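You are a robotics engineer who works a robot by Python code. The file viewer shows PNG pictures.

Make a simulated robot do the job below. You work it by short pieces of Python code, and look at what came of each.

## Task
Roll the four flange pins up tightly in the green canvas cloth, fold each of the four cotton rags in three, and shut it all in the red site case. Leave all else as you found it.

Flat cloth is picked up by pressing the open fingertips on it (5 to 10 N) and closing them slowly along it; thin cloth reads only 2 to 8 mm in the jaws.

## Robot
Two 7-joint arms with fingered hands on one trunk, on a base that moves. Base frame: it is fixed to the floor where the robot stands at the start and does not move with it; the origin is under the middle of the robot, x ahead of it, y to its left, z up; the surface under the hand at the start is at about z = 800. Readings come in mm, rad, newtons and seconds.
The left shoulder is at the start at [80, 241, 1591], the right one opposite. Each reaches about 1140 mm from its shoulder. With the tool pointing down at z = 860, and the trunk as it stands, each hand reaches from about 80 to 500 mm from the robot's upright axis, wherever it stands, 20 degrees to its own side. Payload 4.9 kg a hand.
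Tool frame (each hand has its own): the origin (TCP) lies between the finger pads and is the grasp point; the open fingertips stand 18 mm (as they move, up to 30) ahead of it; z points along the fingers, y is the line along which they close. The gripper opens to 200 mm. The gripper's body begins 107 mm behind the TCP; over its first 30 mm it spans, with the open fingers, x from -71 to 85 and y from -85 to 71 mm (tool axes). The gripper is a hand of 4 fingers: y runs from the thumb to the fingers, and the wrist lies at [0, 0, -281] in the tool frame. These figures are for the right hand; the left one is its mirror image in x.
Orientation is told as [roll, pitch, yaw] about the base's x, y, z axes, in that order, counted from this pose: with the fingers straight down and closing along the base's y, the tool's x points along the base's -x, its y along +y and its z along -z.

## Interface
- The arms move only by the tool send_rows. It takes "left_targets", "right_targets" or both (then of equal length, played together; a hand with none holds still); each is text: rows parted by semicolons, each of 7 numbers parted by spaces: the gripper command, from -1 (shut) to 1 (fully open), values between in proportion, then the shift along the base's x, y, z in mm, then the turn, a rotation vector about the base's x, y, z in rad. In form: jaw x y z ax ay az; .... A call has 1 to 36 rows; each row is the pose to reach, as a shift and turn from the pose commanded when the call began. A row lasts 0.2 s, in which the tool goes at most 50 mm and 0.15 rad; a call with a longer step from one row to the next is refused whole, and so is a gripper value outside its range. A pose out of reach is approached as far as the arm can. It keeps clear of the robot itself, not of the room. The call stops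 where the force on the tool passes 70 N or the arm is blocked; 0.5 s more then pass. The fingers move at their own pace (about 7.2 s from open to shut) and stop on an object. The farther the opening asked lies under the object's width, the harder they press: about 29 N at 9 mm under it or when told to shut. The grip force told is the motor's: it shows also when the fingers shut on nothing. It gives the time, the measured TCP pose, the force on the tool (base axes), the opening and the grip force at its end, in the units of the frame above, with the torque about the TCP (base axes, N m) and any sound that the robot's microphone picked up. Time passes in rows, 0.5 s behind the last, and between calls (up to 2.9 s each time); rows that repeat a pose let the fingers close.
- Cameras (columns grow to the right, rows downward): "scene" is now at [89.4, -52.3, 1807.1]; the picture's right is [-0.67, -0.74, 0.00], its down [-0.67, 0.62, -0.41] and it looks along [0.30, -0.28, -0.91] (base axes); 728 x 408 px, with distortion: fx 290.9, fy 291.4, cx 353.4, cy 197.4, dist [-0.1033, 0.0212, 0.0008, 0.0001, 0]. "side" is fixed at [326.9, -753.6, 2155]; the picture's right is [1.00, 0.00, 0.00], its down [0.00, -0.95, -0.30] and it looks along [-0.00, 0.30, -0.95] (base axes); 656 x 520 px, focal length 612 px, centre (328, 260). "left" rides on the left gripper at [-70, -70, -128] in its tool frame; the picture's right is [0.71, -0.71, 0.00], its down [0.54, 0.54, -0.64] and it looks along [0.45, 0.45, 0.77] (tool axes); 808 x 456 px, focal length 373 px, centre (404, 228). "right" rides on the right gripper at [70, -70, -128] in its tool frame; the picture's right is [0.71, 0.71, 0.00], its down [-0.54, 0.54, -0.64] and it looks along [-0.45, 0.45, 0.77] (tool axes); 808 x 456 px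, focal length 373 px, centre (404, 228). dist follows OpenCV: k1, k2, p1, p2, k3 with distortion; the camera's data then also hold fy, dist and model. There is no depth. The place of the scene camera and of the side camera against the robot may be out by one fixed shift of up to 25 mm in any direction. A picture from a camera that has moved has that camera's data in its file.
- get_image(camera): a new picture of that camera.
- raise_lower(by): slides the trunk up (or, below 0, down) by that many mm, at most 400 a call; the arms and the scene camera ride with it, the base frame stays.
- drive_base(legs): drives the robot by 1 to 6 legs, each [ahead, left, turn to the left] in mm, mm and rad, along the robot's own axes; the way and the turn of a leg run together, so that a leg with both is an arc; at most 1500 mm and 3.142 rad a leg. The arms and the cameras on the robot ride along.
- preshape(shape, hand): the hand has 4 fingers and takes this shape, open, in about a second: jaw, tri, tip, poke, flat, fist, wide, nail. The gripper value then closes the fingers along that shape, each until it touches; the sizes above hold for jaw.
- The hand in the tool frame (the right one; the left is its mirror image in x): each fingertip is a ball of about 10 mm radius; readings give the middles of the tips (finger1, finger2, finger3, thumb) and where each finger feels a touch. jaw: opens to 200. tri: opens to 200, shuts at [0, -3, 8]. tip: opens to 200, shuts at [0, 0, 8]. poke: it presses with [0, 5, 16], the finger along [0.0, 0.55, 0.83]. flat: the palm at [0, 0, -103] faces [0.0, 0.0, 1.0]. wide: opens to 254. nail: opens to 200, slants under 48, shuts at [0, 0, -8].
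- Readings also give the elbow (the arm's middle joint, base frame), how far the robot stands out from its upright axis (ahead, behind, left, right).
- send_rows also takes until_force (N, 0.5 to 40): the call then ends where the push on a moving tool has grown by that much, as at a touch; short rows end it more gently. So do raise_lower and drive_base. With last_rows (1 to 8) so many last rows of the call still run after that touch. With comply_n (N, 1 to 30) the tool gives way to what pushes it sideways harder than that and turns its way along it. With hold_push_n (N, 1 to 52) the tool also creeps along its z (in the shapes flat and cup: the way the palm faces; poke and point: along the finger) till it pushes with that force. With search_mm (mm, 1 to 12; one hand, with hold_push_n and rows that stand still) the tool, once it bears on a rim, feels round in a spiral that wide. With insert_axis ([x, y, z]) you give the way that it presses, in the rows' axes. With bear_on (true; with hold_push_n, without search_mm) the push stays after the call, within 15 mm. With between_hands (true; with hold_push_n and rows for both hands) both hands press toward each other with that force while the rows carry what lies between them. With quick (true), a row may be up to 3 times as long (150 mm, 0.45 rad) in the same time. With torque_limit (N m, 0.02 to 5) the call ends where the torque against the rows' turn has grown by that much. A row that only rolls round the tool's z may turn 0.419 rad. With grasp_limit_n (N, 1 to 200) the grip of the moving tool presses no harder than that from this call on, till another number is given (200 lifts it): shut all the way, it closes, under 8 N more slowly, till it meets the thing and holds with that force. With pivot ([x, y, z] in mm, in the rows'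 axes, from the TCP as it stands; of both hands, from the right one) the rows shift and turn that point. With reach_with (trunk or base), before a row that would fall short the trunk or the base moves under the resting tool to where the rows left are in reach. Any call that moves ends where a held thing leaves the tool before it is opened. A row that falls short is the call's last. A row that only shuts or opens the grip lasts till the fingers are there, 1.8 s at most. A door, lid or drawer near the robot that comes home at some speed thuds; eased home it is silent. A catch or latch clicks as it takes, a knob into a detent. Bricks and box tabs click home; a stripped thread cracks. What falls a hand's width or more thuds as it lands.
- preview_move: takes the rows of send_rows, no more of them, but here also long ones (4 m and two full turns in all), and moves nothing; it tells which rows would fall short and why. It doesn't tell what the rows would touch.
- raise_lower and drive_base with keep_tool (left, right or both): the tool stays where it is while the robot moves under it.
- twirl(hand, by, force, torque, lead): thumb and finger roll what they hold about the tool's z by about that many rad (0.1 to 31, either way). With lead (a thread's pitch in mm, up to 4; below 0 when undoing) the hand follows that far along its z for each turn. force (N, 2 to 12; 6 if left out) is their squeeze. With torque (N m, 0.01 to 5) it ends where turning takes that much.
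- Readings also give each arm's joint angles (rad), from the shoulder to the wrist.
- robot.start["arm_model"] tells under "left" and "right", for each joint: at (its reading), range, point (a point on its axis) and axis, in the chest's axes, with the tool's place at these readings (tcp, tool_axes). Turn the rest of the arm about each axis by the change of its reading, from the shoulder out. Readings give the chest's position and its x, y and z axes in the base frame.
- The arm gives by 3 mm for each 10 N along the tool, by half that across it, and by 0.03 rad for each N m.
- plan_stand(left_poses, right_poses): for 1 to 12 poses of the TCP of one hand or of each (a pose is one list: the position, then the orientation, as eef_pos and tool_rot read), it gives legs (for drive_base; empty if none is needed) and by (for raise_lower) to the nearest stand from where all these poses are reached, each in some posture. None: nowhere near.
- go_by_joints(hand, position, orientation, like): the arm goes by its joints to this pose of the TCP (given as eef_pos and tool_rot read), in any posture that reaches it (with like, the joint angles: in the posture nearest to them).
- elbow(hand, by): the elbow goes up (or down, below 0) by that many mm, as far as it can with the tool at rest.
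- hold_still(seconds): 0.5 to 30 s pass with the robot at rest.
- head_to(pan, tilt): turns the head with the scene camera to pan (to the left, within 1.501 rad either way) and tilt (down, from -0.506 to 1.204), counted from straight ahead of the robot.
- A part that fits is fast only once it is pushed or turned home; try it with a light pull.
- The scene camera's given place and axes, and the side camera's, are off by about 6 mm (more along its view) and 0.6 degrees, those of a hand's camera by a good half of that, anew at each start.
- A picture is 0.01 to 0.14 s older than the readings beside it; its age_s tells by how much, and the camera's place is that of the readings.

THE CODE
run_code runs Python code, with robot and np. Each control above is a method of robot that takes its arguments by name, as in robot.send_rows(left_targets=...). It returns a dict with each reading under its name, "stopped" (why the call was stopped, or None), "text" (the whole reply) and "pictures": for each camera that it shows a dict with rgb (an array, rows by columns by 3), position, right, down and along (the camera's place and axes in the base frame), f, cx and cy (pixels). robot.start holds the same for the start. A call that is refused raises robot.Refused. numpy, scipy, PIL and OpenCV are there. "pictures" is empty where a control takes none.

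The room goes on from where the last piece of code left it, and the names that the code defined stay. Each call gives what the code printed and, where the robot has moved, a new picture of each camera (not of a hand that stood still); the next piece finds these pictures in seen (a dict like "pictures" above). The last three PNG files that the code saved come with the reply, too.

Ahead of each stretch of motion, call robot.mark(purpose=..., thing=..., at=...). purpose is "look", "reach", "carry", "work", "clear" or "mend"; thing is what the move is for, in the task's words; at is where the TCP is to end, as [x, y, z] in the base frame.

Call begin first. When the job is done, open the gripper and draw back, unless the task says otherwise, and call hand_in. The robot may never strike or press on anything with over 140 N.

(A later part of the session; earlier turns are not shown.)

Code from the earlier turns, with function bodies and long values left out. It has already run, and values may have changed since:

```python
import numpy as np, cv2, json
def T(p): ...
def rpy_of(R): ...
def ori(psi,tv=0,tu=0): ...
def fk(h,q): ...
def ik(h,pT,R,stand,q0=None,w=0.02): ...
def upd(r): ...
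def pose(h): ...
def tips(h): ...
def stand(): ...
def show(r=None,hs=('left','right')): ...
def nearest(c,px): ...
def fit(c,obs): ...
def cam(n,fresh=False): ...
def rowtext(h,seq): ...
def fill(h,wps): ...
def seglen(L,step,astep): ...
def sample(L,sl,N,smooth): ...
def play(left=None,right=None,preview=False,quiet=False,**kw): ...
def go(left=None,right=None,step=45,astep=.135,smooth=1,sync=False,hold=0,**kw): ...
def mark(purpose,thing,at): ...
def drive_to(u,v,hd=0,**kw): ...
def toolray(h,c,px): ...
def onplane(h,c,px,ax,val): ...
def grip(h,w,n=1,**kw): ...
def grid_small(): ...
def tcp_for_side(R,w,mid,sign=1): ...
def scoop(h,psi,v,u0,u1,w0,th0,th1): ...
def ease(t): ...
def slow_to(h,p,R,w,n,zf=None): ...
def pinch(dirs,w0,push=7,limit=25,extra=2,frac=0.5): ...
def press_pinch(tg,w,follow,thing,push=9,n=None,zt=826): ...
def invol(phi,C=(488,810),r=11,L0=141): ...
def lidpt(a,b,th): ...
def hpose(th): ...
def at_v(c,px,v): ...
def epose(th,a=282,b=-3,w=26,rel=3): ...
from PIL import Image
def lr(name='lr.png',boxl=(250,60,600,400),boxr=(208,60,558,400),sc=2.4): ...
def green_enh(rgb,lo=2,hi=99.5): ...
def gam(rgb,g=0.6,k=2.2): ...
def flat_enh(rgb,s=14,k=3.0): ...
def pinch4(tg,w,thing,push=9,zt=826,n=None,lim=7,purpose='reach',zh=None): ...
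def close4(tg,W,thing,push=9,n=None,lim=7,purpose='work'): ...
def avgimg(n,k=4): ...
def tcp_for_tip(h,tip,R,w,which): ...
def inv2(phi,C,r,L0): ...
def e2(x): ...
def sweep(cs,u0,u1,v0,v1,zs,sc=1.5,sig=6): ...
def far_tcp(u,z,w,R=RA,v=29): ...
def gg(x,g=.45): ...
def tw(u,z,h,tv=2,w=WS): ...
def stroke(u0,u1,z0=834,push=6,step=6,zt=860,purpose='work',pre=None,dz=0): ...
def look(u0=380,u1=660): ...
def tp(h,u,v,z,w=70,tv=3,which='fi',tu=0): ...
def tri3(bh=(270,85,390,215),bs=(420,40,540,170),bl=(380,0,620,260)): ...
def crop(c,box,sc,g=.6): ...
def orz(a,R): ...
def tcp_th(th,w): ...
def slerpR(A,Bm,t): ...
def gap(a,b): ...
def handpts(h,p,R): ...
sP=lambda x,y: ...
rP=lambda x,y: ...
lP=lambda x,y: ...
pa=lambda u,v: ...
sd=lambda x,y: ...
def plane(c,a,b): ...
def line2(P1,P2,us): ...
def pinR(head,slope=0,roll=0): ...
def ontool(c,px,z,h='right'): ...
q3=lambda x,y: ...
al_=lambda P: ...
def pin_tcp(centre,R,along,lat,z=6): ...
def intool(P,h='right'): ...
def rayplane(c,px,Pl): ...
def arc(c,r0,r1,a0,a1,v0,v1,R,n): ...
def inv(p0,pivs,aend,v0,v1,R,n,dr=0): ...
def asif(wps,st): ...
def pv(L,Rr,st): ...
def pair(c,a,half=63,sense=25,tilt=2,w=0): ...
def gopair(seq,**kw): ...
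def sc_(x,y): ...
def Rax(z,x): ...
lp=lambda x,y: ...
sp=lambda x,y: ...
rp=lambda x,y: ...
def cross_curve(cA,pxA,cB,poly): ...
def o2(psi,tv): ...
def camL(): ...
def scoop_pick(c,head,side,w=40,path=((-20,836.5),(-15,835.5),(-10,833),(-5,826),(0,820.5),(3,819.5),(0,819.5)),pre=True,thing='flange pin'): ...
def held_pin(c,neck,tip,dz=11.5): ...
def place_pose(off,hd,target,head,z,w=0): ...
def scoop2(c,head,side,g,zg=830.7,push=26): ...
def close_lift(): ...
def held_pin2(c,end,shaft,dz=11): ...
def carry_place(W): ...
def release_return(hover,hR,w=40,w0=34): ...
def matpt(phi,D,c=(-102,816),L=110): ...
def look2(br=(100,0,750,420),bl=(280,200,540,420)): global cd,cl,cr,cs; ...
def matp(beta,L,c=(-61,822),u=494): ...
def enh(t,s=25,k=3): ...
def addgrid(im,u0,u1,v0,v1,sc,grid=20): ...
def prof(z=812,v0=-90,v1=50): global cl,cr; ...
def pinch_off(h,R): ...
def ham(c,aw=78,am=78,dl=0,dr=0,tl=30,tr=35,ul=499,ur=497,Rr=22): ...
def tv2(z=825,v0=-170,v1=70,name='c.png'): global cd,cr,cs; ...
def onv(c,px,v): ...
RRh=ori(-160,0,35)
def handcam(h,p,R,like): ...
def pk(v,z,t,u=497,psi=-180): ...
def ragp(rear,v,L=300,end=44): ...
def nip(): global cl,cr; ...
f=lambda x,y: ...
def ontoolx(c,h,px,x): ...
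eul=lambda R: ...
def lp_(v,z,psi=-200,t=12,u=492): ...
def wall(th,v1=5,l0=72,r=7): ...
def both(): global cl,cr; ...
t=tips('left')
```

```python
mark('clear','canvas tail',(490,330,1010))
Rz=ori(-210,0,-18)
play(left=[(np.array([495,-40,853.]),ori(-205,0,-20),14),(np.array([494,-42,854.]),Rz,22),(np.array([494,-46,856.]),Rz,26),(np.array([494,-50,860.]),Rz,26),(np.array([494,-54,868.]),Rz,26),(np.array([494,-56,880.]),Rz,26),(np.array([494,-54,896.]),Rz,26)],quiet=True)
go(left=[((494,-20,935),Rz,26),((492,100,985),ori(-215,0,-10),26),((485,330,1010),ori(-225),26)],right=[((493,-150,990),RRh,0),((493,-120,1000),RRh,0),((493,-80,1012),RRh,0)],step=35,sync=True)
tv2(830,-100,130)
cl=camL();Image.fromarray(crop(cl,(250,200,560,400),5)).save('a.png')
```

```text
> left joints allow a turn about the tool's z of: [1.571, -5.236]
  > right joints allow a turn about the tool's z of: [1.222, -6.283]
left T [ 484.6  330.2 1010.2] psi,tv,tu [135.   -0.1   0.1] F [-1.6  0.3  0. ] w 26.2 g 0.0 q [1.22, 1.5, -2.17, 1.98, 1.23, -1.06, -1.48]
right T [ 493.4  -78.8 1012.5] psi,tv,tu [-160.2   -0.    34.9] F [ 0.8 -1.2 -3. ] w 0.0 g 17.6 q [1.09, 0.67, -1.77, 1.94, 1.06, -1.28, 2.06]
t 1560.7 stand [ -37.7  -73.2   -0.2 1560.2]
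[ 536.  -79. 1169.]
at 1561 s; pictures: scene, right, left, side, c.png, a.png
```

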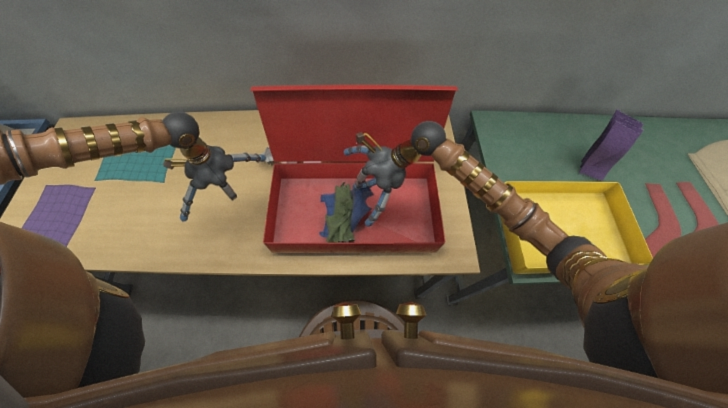

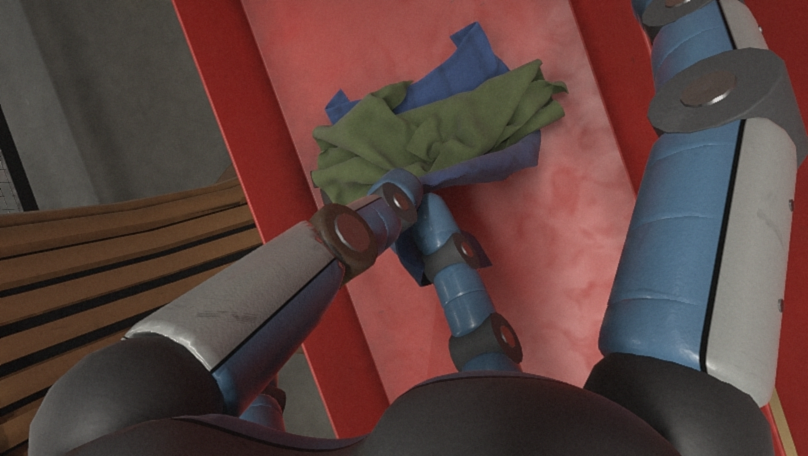

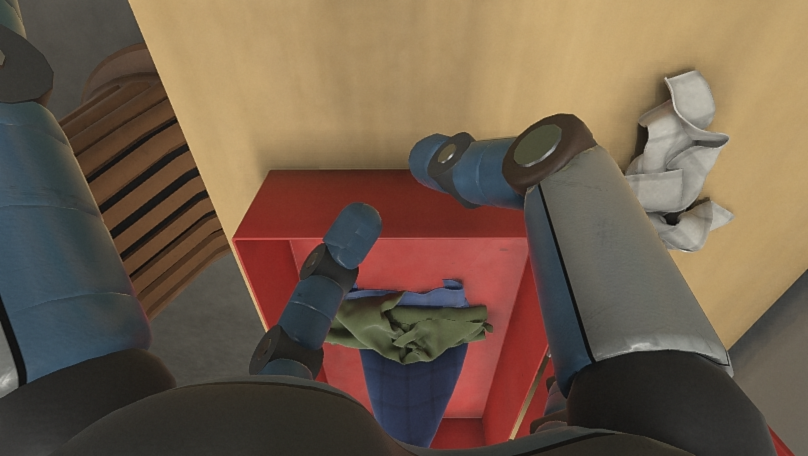

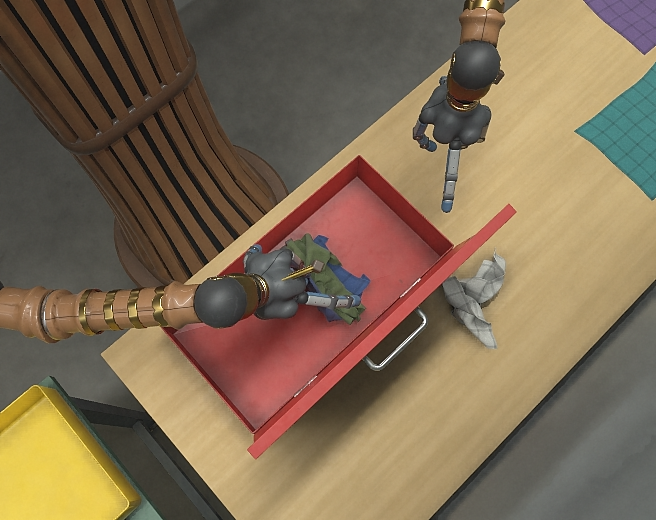

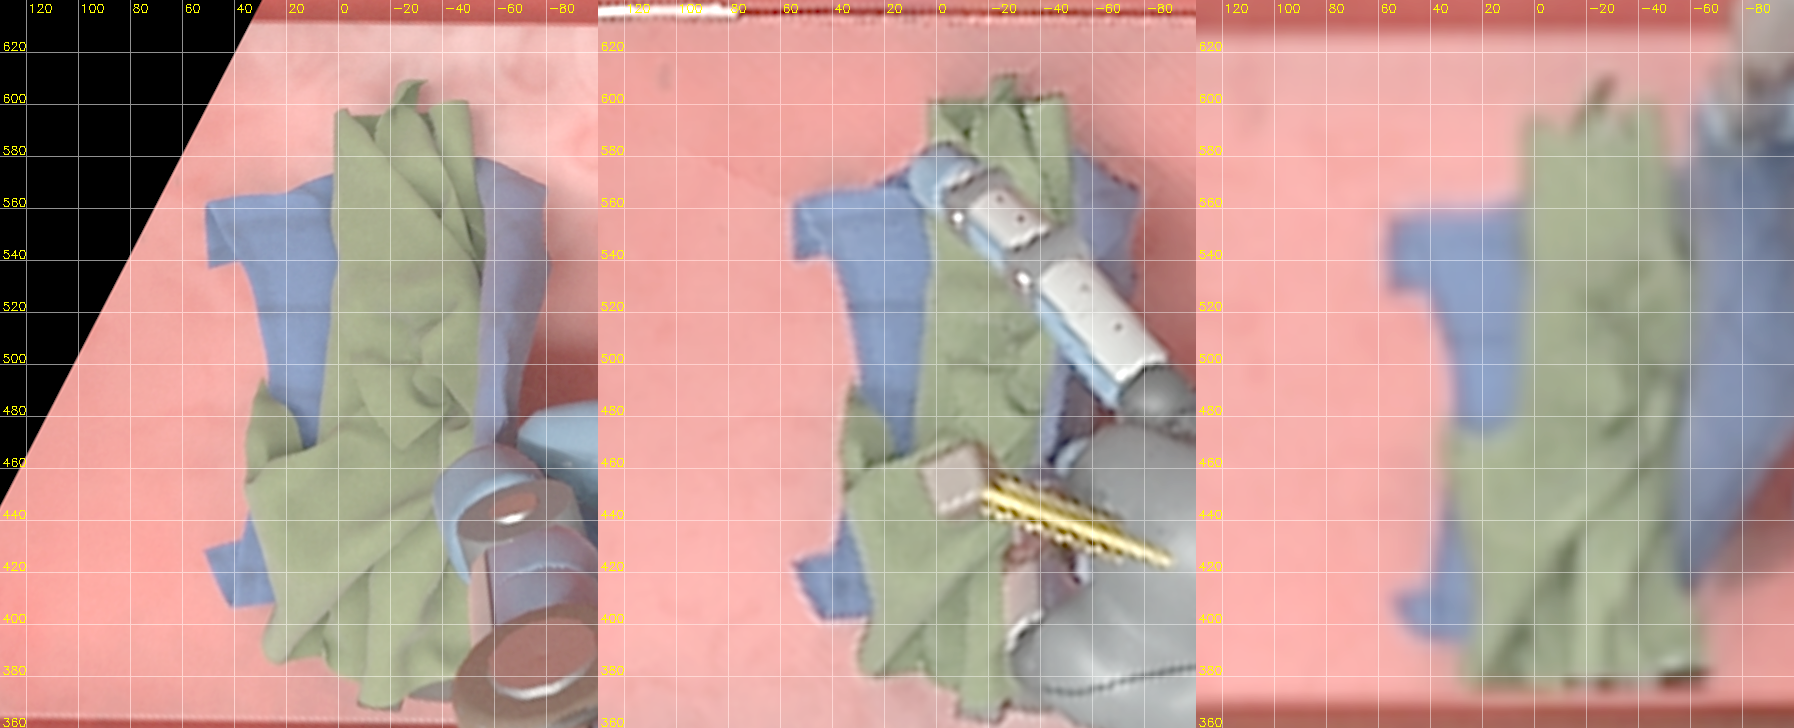

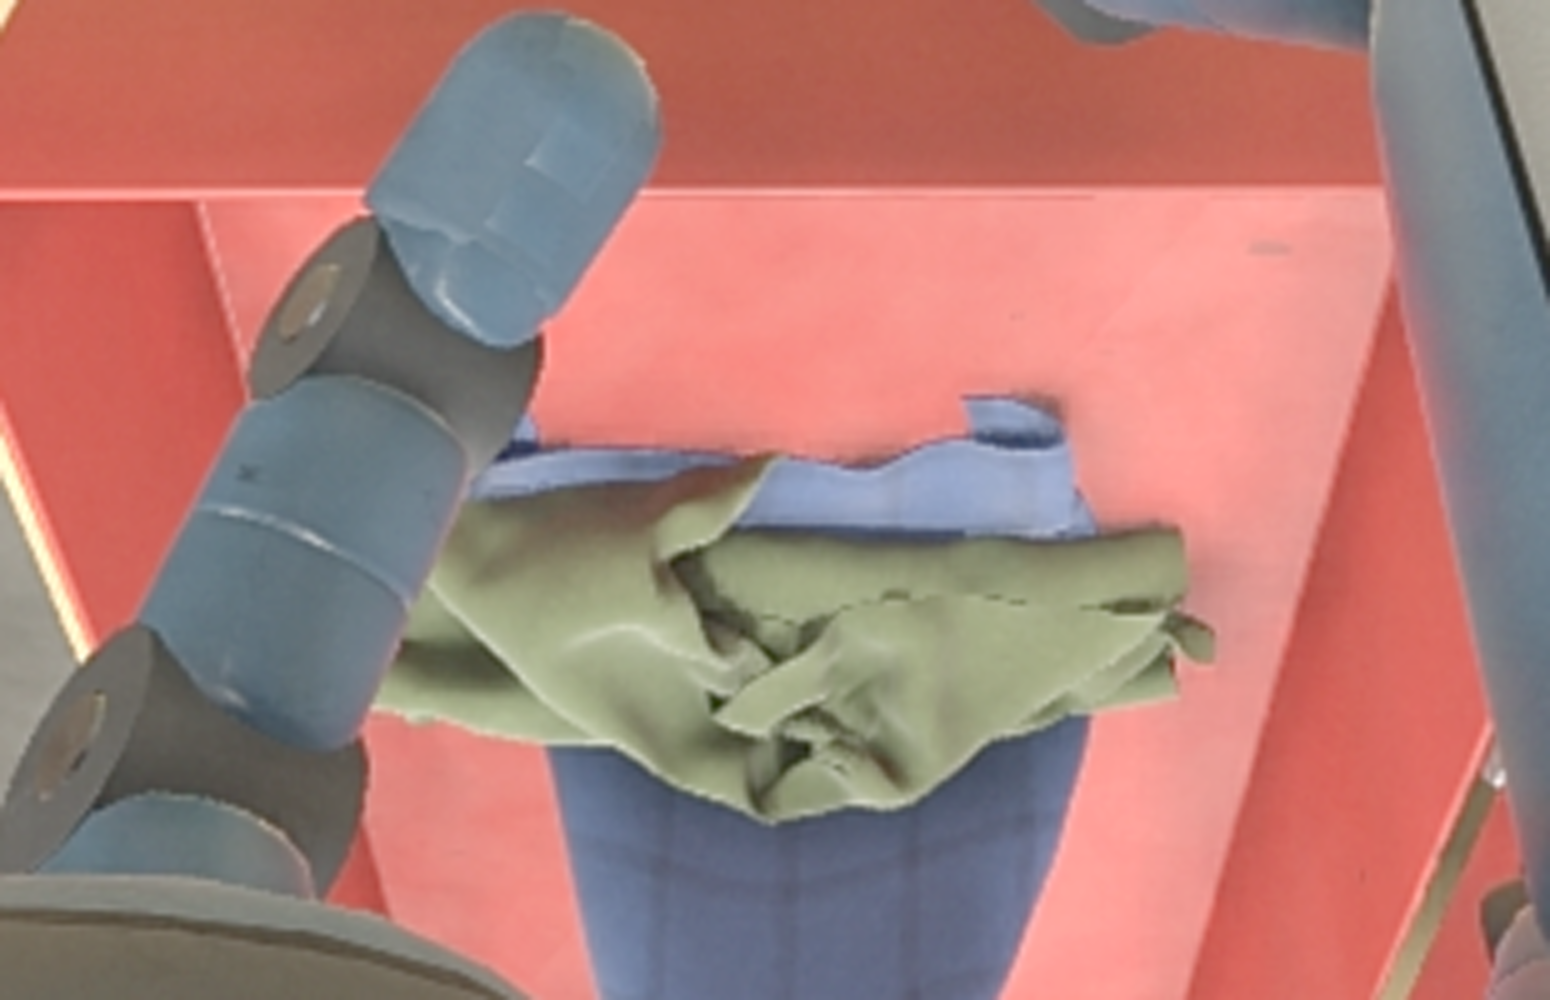

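```python
p,R=pose('right');pp=T(p)+pinch_off('right',R);print(pp)
def rp_(beta,D,l0=172,c=(-33,826),r=20,tilt=None):
    b=np.radians(beta);l=l0-r*(b+np.radians(7))+D
    v=c[0]+D-r*np.cos(b)+l*np.sin(b);z=c[1]+r*np.sin(b)+l*np.cos(b)
    R=ori(-160,0,35-25*np.clip((beta+7)/72,0,1) if tilt is None else tilt)
    return (np.array([490,v,z])-pinch_off('right',R),R,0)
print(rp_(-7,0)[0],rp_(65,12)[0])
mark('work','canvas roll',rp_(65,14)[0])
go(left=[((485,440,1010),ori(-225),26)],right=[rp_(5,0),rp_(20,1),rp_(35,3),rp_(50,7),rp_(65,14)],step=12,hold=3)
tv2(830,-100,130)
```

```text
[495.5 -78.  999.5]
[ 487.9  -74.6 1007.3] [487.9 119.3 923.4]
  > left_mean force: [-1.46, 0.58, -0.34]
  > right_mean force: [-1.07, -0.73, -1.05]
  > left joints allow a turn about the tool's z of: [1.222, -5.585]
  > right joints allow a turn about the tool's z of: [0.698, -5.934]
left T [ 484.9  439.9 1009.6] psi,tv,tu [135.   -0.1   0.1] F [-1.2 -0.8 -0.2] w 26.2 g 0.1 q [1.34, 1.54, -2.18, 1.86, 1.34, -1.0, -1.76]
right T [487.7 122.9 924. ] psi,tv,tu [-160.1   -0.1   10.3] F [-0.4 -1.4 -0.9] w 0.0 g 18.6 q [0.16, 0.74, -1.49, 1.5, 0.78, -1.39, 2.52]
t 1565.5 stand [ -37.7  -73.2   -0.2 1560.7]
[ 529.  188. 1066.]
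at 1566 s; pictures: scene, right, left, side, c.png
```

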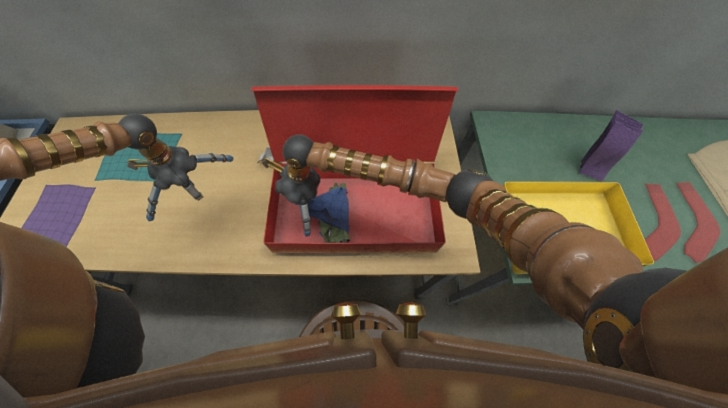

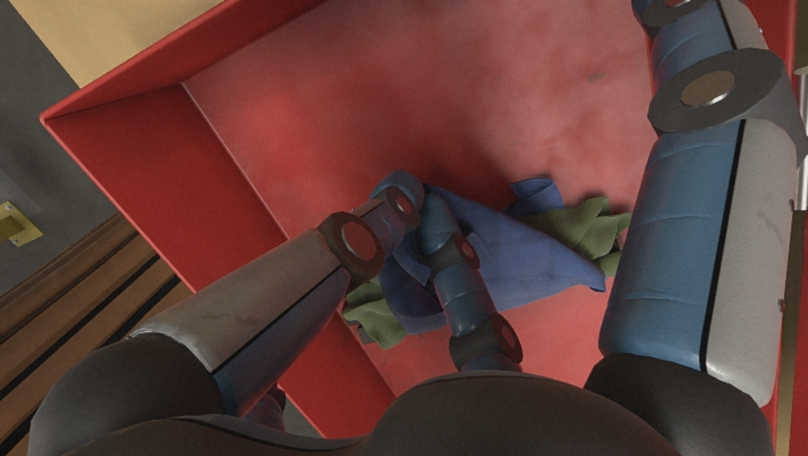

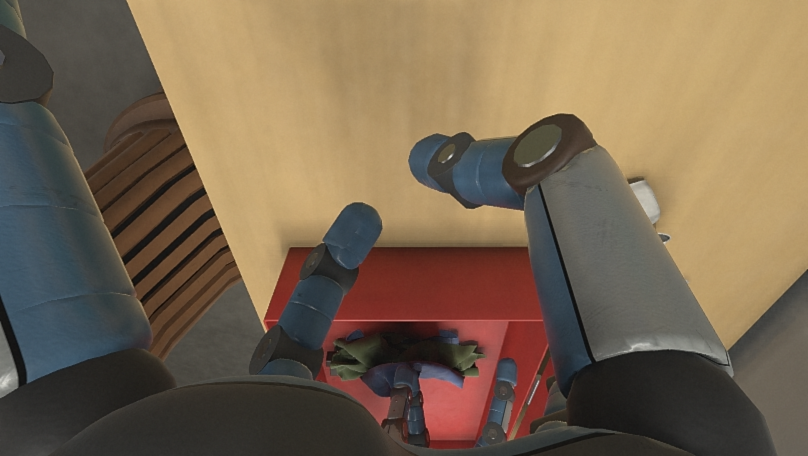

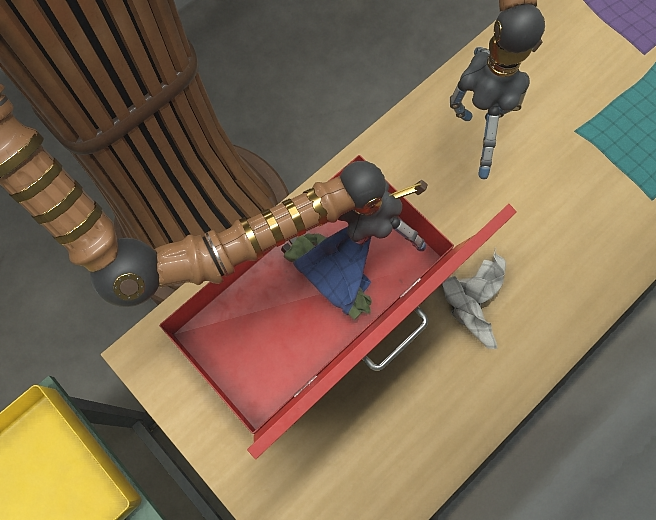

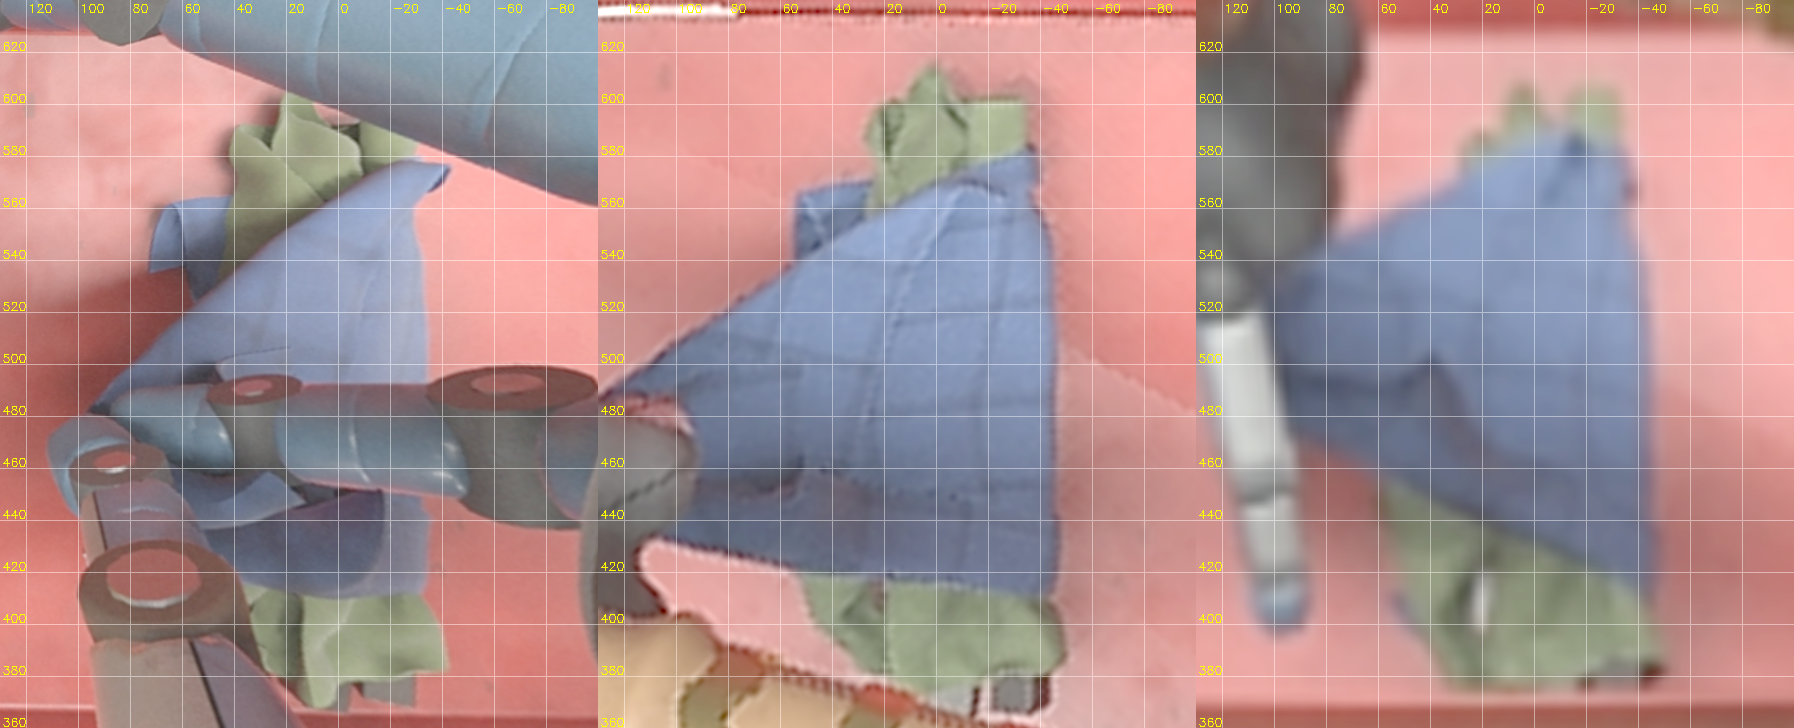

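```python
mark('work','canvas roll',rp_(66,44)[0])
go(right=[rp_(68,24),rp_(68,34),rp_(66,44)],step=9,hold=3)
tv2(830,-80,150)
cl=camL();Image.fromarray(crop(cl,(280,280,540,430),6)).save('a.png')
```

```text
> left_mean force: [-1.75, 0.42, -0.12]
  > right_mean force: [-1.62, -1.36, -1.22]
  > right joints allow a turn about the tool's z of: [0.698, -5.76]
right T [487.1 183.6 934. ] psi,tv,tu [-160.     0.1   10.2] F [-0.2 -2.1 -1.2] w 0.0 g 17.6 q [-0.03, 0.79, -1.41, 1.38, 0.82, -1.37, 2.56]
t 1568.4 stand [ -37.7  -73.2   -0.2 1560.3]
[ 529.  249. 1076.]
at 1568 s; pictures: scene, right, side, c.png, a.png
```

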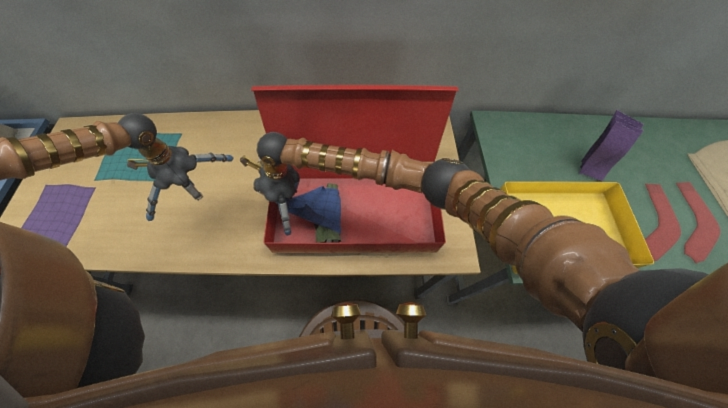

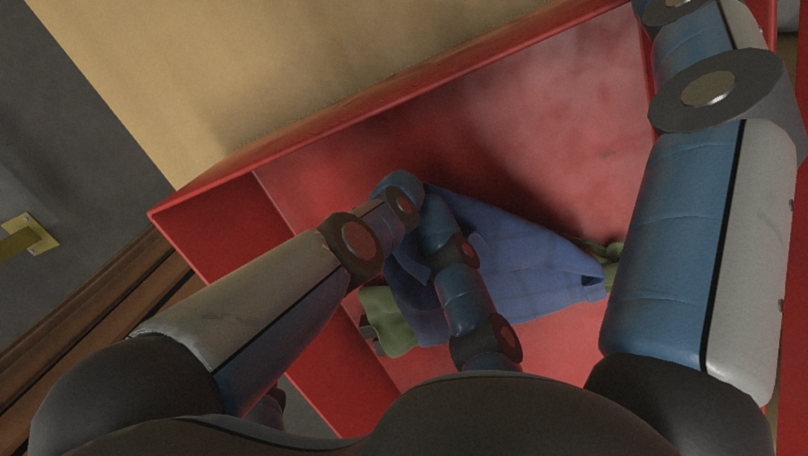

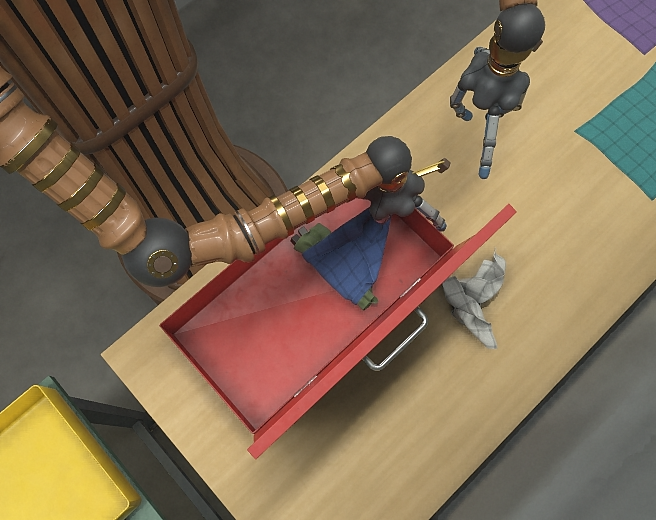

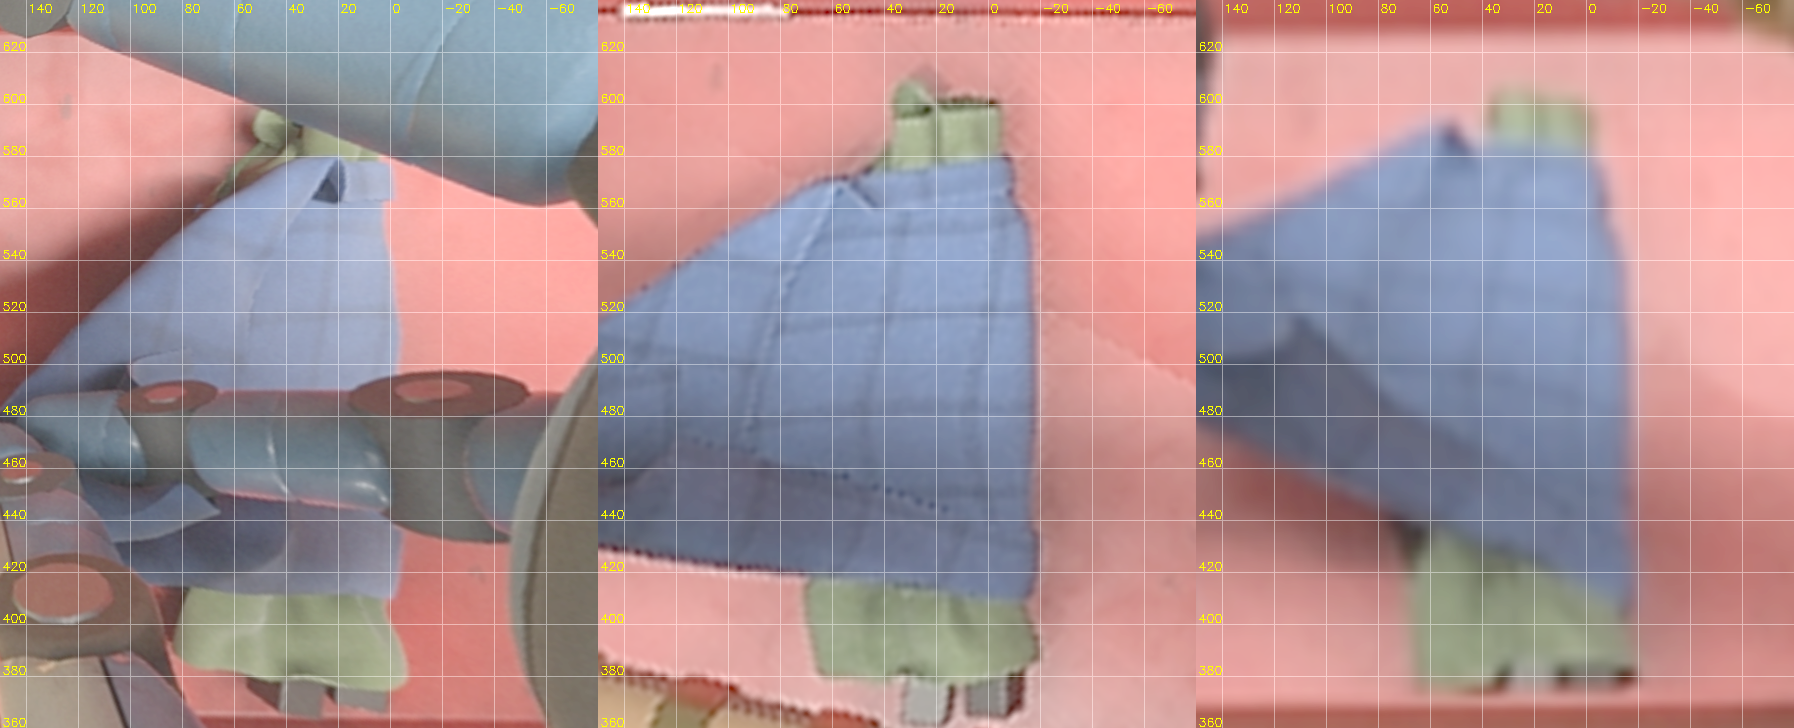

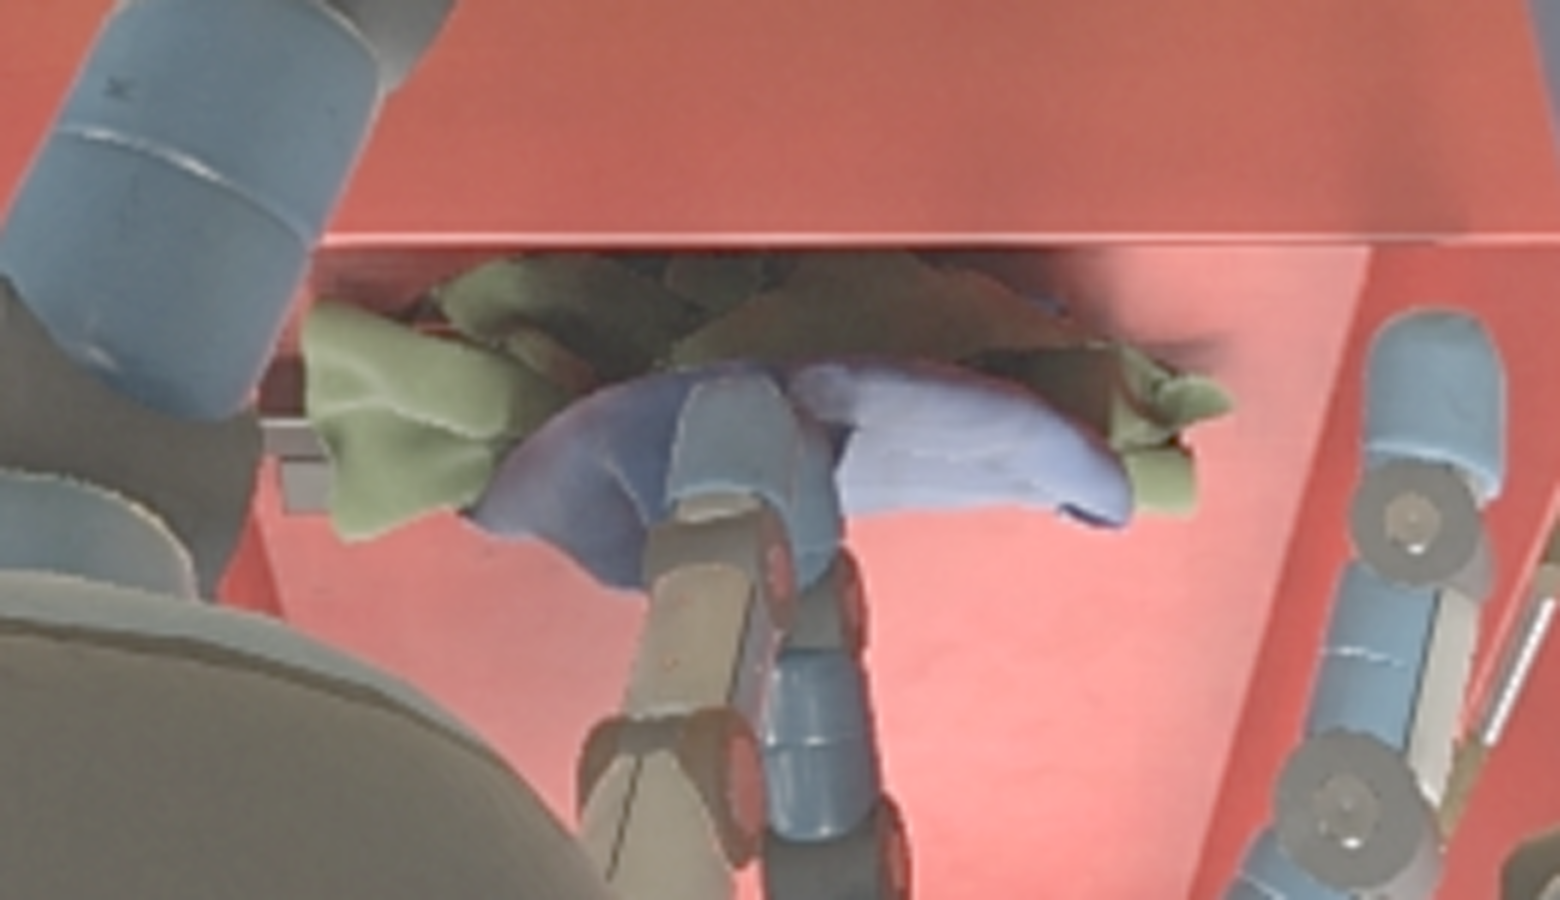

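```python
mark('look','canvas roll',rp_(-15,36,c=(-25,826))[0])
go(left=[((485,400,1010),ori(-225),26),((485,300,1000),ori(-225),26),((485,215,975),ori(-225,0,-5),26)],right=[rp_(50,36),rp_(20,34),rp_(-12,34)],step=28,sync=True)
tv2(830,-80,150)
cl=camL();Image.fromarray(crop(cl,(200,130,620,400),4.4)).save('a.png')
```

```text
> left joints allow a turn about the tool's z of: [1.92, -5.411]
  > right joints allow a turn about the tool's z of: [1.222, -6.283]
left T [485.2 215.  974.9] psi,tv,tu [134.8  -0.1  -5. ] F [-0.5 -0.4  0.4] w 26.2 g 0.0 q [1.1, 1.36, -2.16, 1.98, 1.15, -1.06, -1.33]
right T [ 487.5  -62.3 1039.5] psi,tv,tu [-159.8    0.1   34.4] F [-1.3  0.7  0. ] w 0.0 g 18.3 q [1.05, 0.64, -1.71, 2.0, 1.03, -1.35, 2.11]
t 1571.5 stand [ -37.7  -73.2   -0.2 1560.5]
[ 529.  -61. 1196.]
at 1572 s; pictures: scene, right, left, side, c.png, a.png
```

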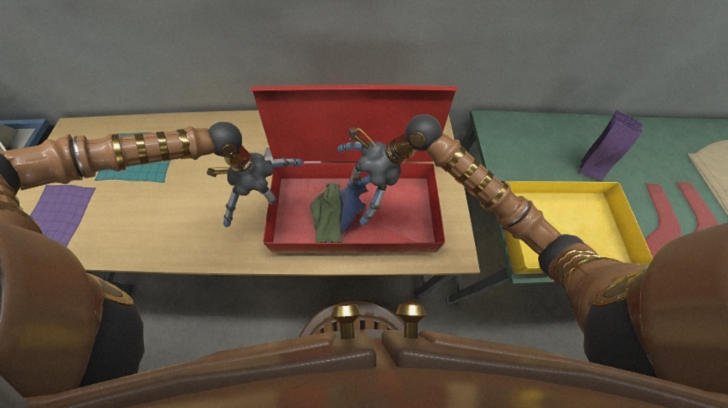

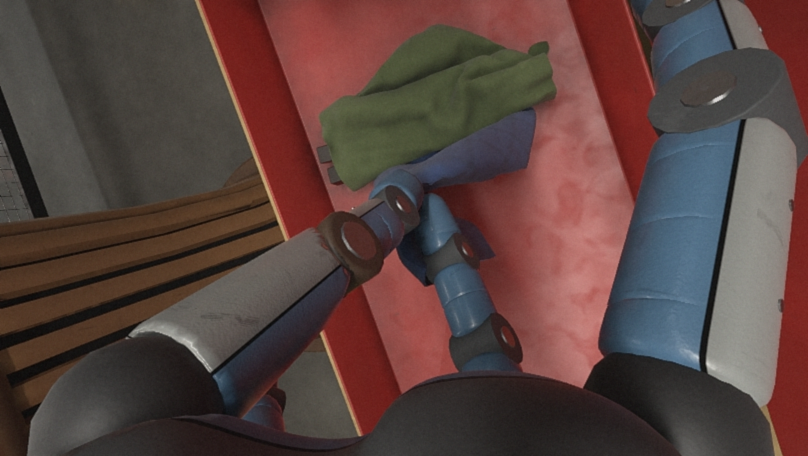

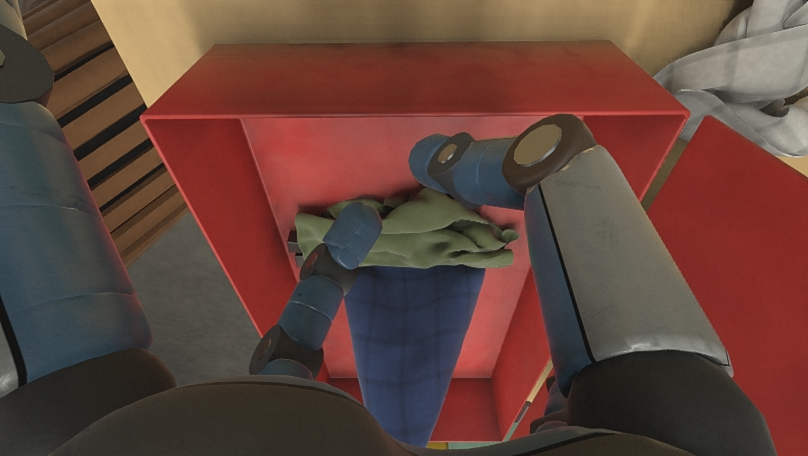

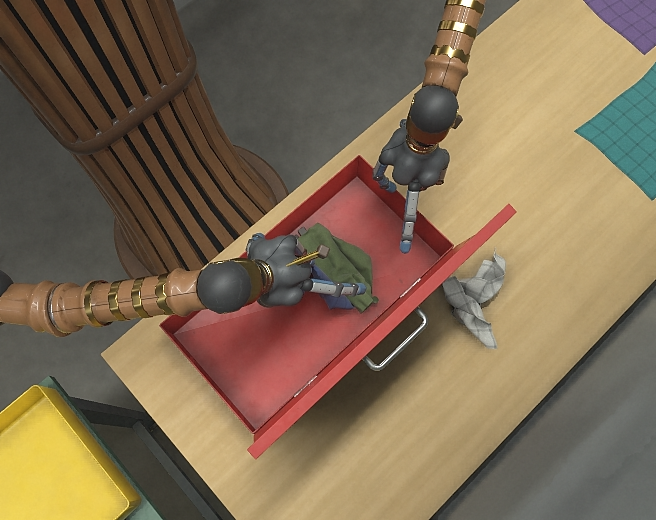

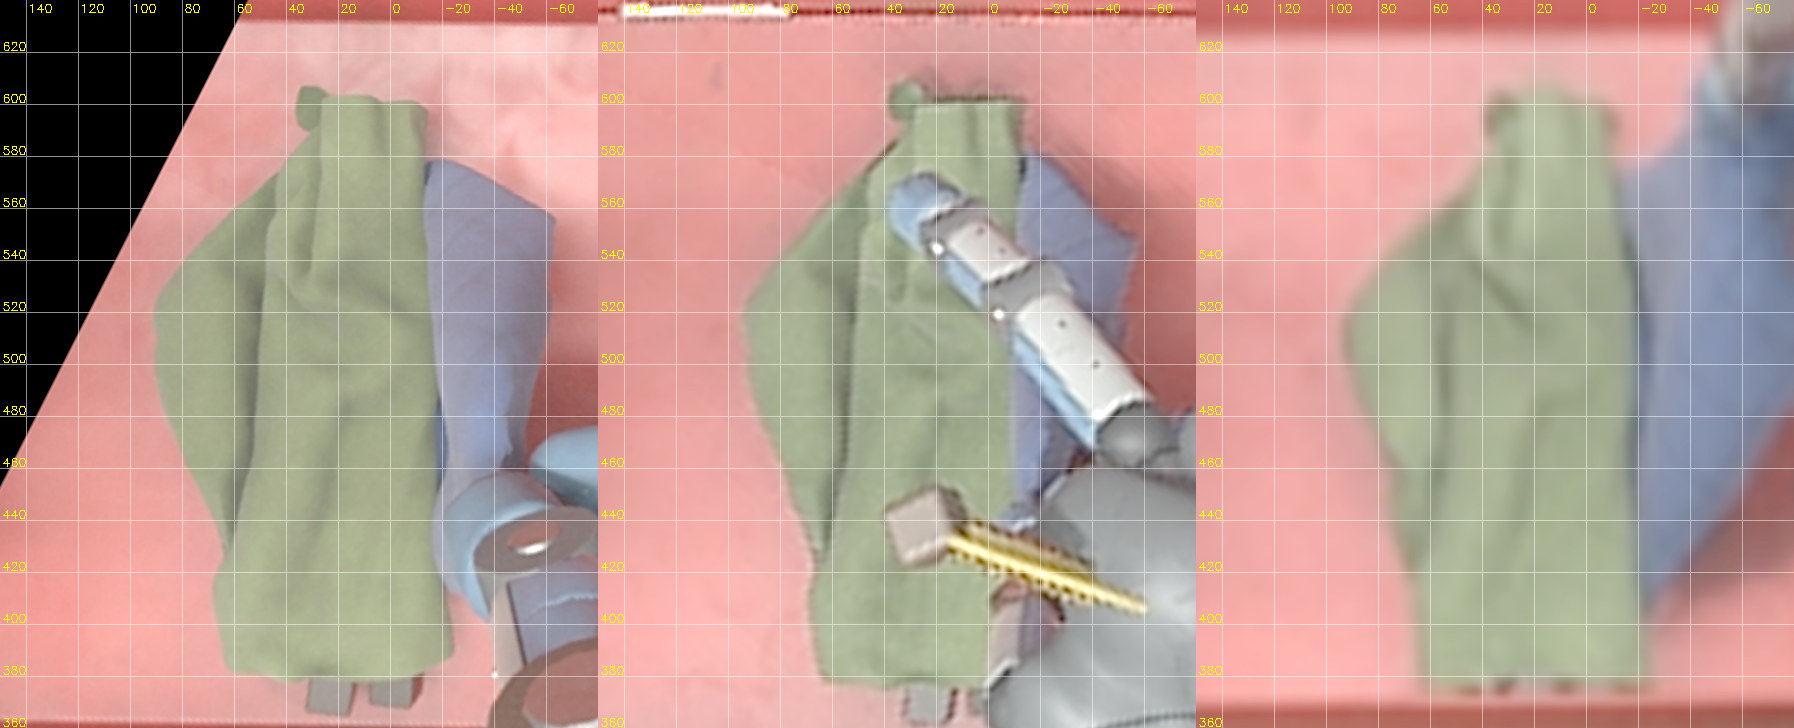

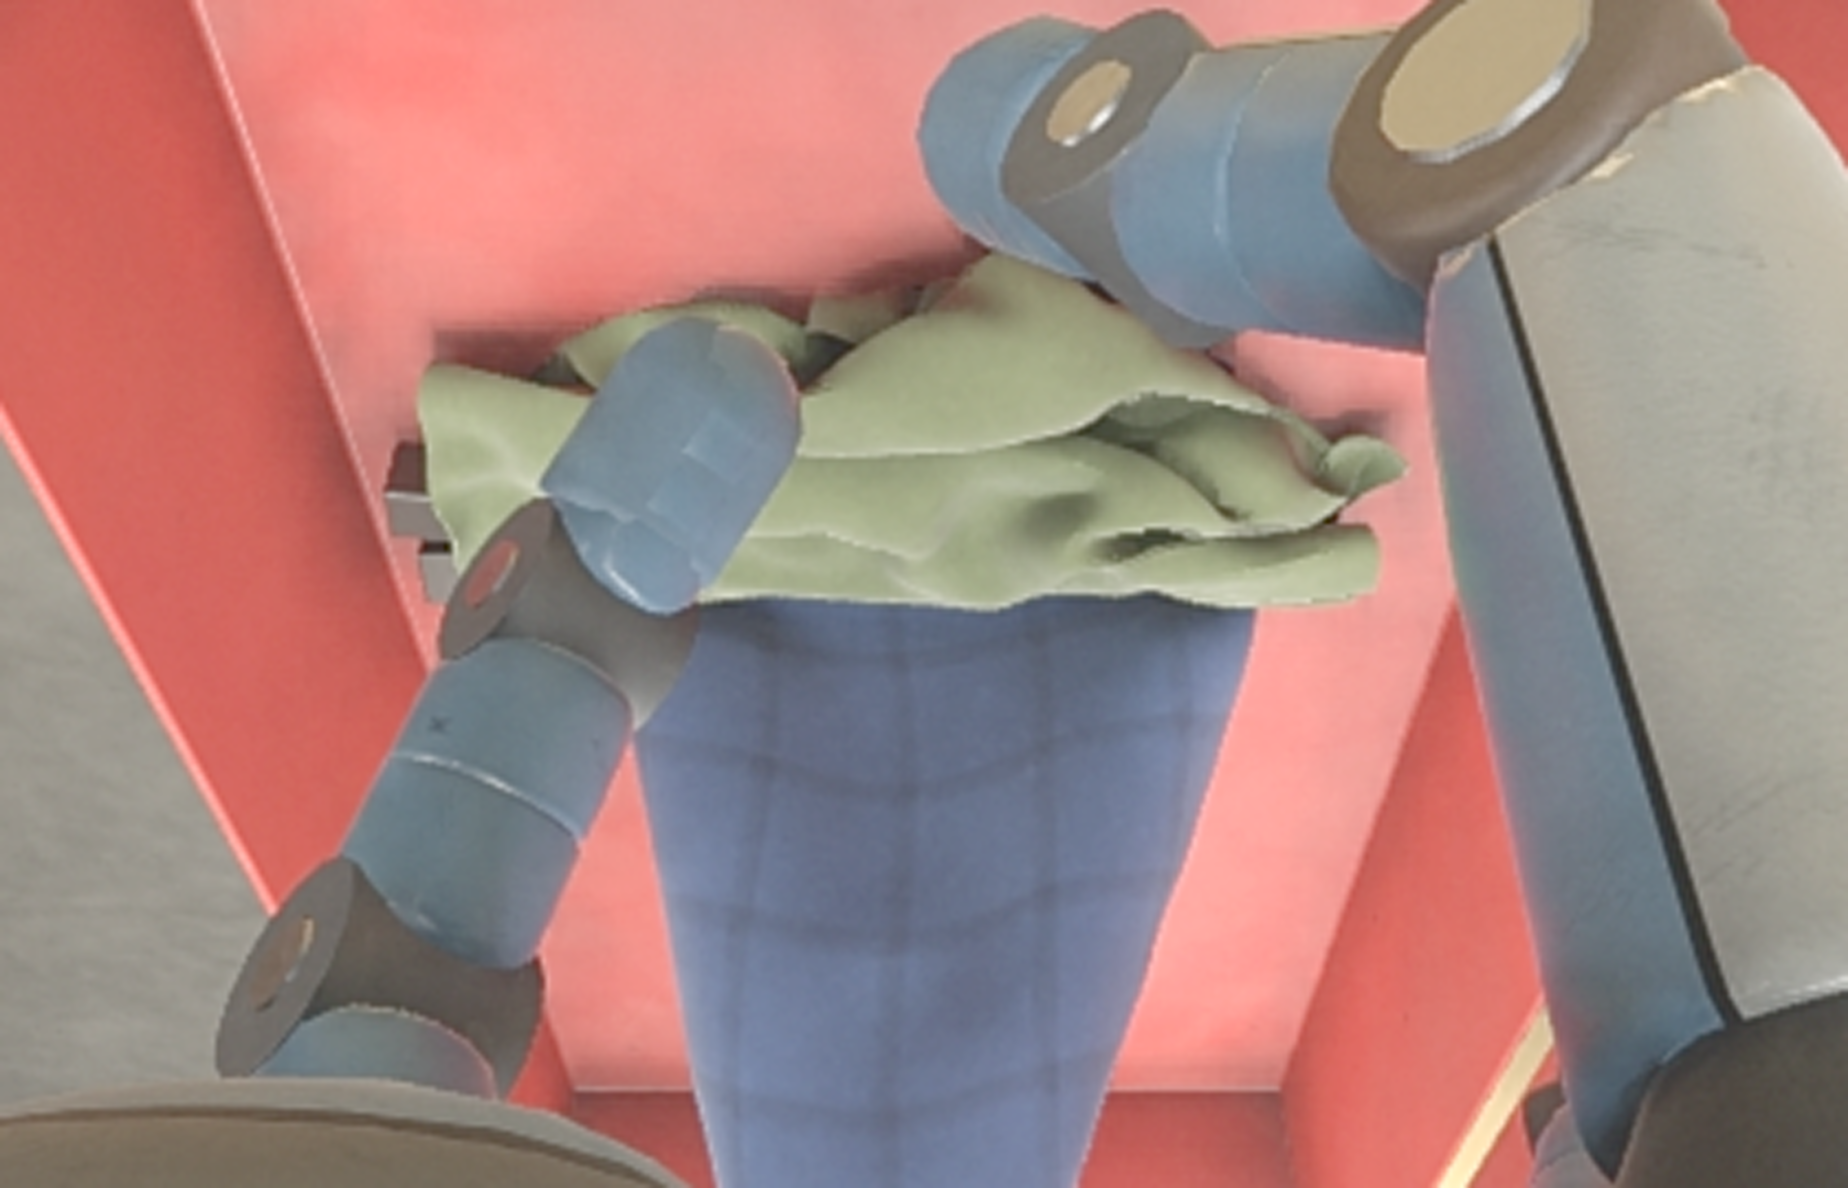

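```python
mark('mend','blue rag',(480,-60,1225))
go(left=[((480,260,1010),ori(-215),30),((470,290,1080),ori(-200),40)],right=[((490,-105,1062),RRh,0),((490,-125,1105),RRh,0),((485,-100,1170),ori(-160,0,30),0),((480,-60,1225),ori(-160,0,25),0)],step=22,grasp_limit_n=20)
upd(robot.raise_lower(by=40));show()
tv2(825,-80,150)
```

```text
  > left joints allow a turn about the tool's z of: [2.094, -4.363]
  > right joints allow a turn about the tool's z of: [0.524, -5.585]
left T [ 469.5  290.  1080.2] psi,tv,tu [160.2   0.   -0.1] F [-0.2  0.4 -0.1] w 39.5 g 0.2 q [1.26, 1.51, -2.03, 2.15, 1.25, -1.22, -0.96]
right T [ 479.9  -59.3 1225.6] psi,tv,tu [-160.1   -0.    25.1] F [ 0.5 -0.8 -1.1] w 0.0 g 20.2 q [0.73, 0.93, -1.38, 2.21, 1.22, -1.65, 2.55]
t 1575.3 stand [ -37.7  -73.2   -0.2 1560.3]
left T [ 470.7  290.3 1119.1] psi,tv,tu [160.1   0.   -0.1] F [-1.4  0.5 -0.4] w 39.5 g 0.0 q [1.25, 1.51, -2.03, 2.14, 1.25, -1.22, -0.96]
right T [ 480.7  -59.1 1264.5] psi,tv,tu [-160.1   -0.    25.1] F [ 0.1 -0.9 -1.4] w 0.0 g 20.4 q [0.74, 0.93, -1.38, 2.21, 1.22, -1.64, 2.55]
t 1576.7 stand [ -37.7  -73.2   -0.2 1600.7]
[ 522.  -32. 1419.]
at 1580 s; pictures: scene, right, left, side, c.png
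```

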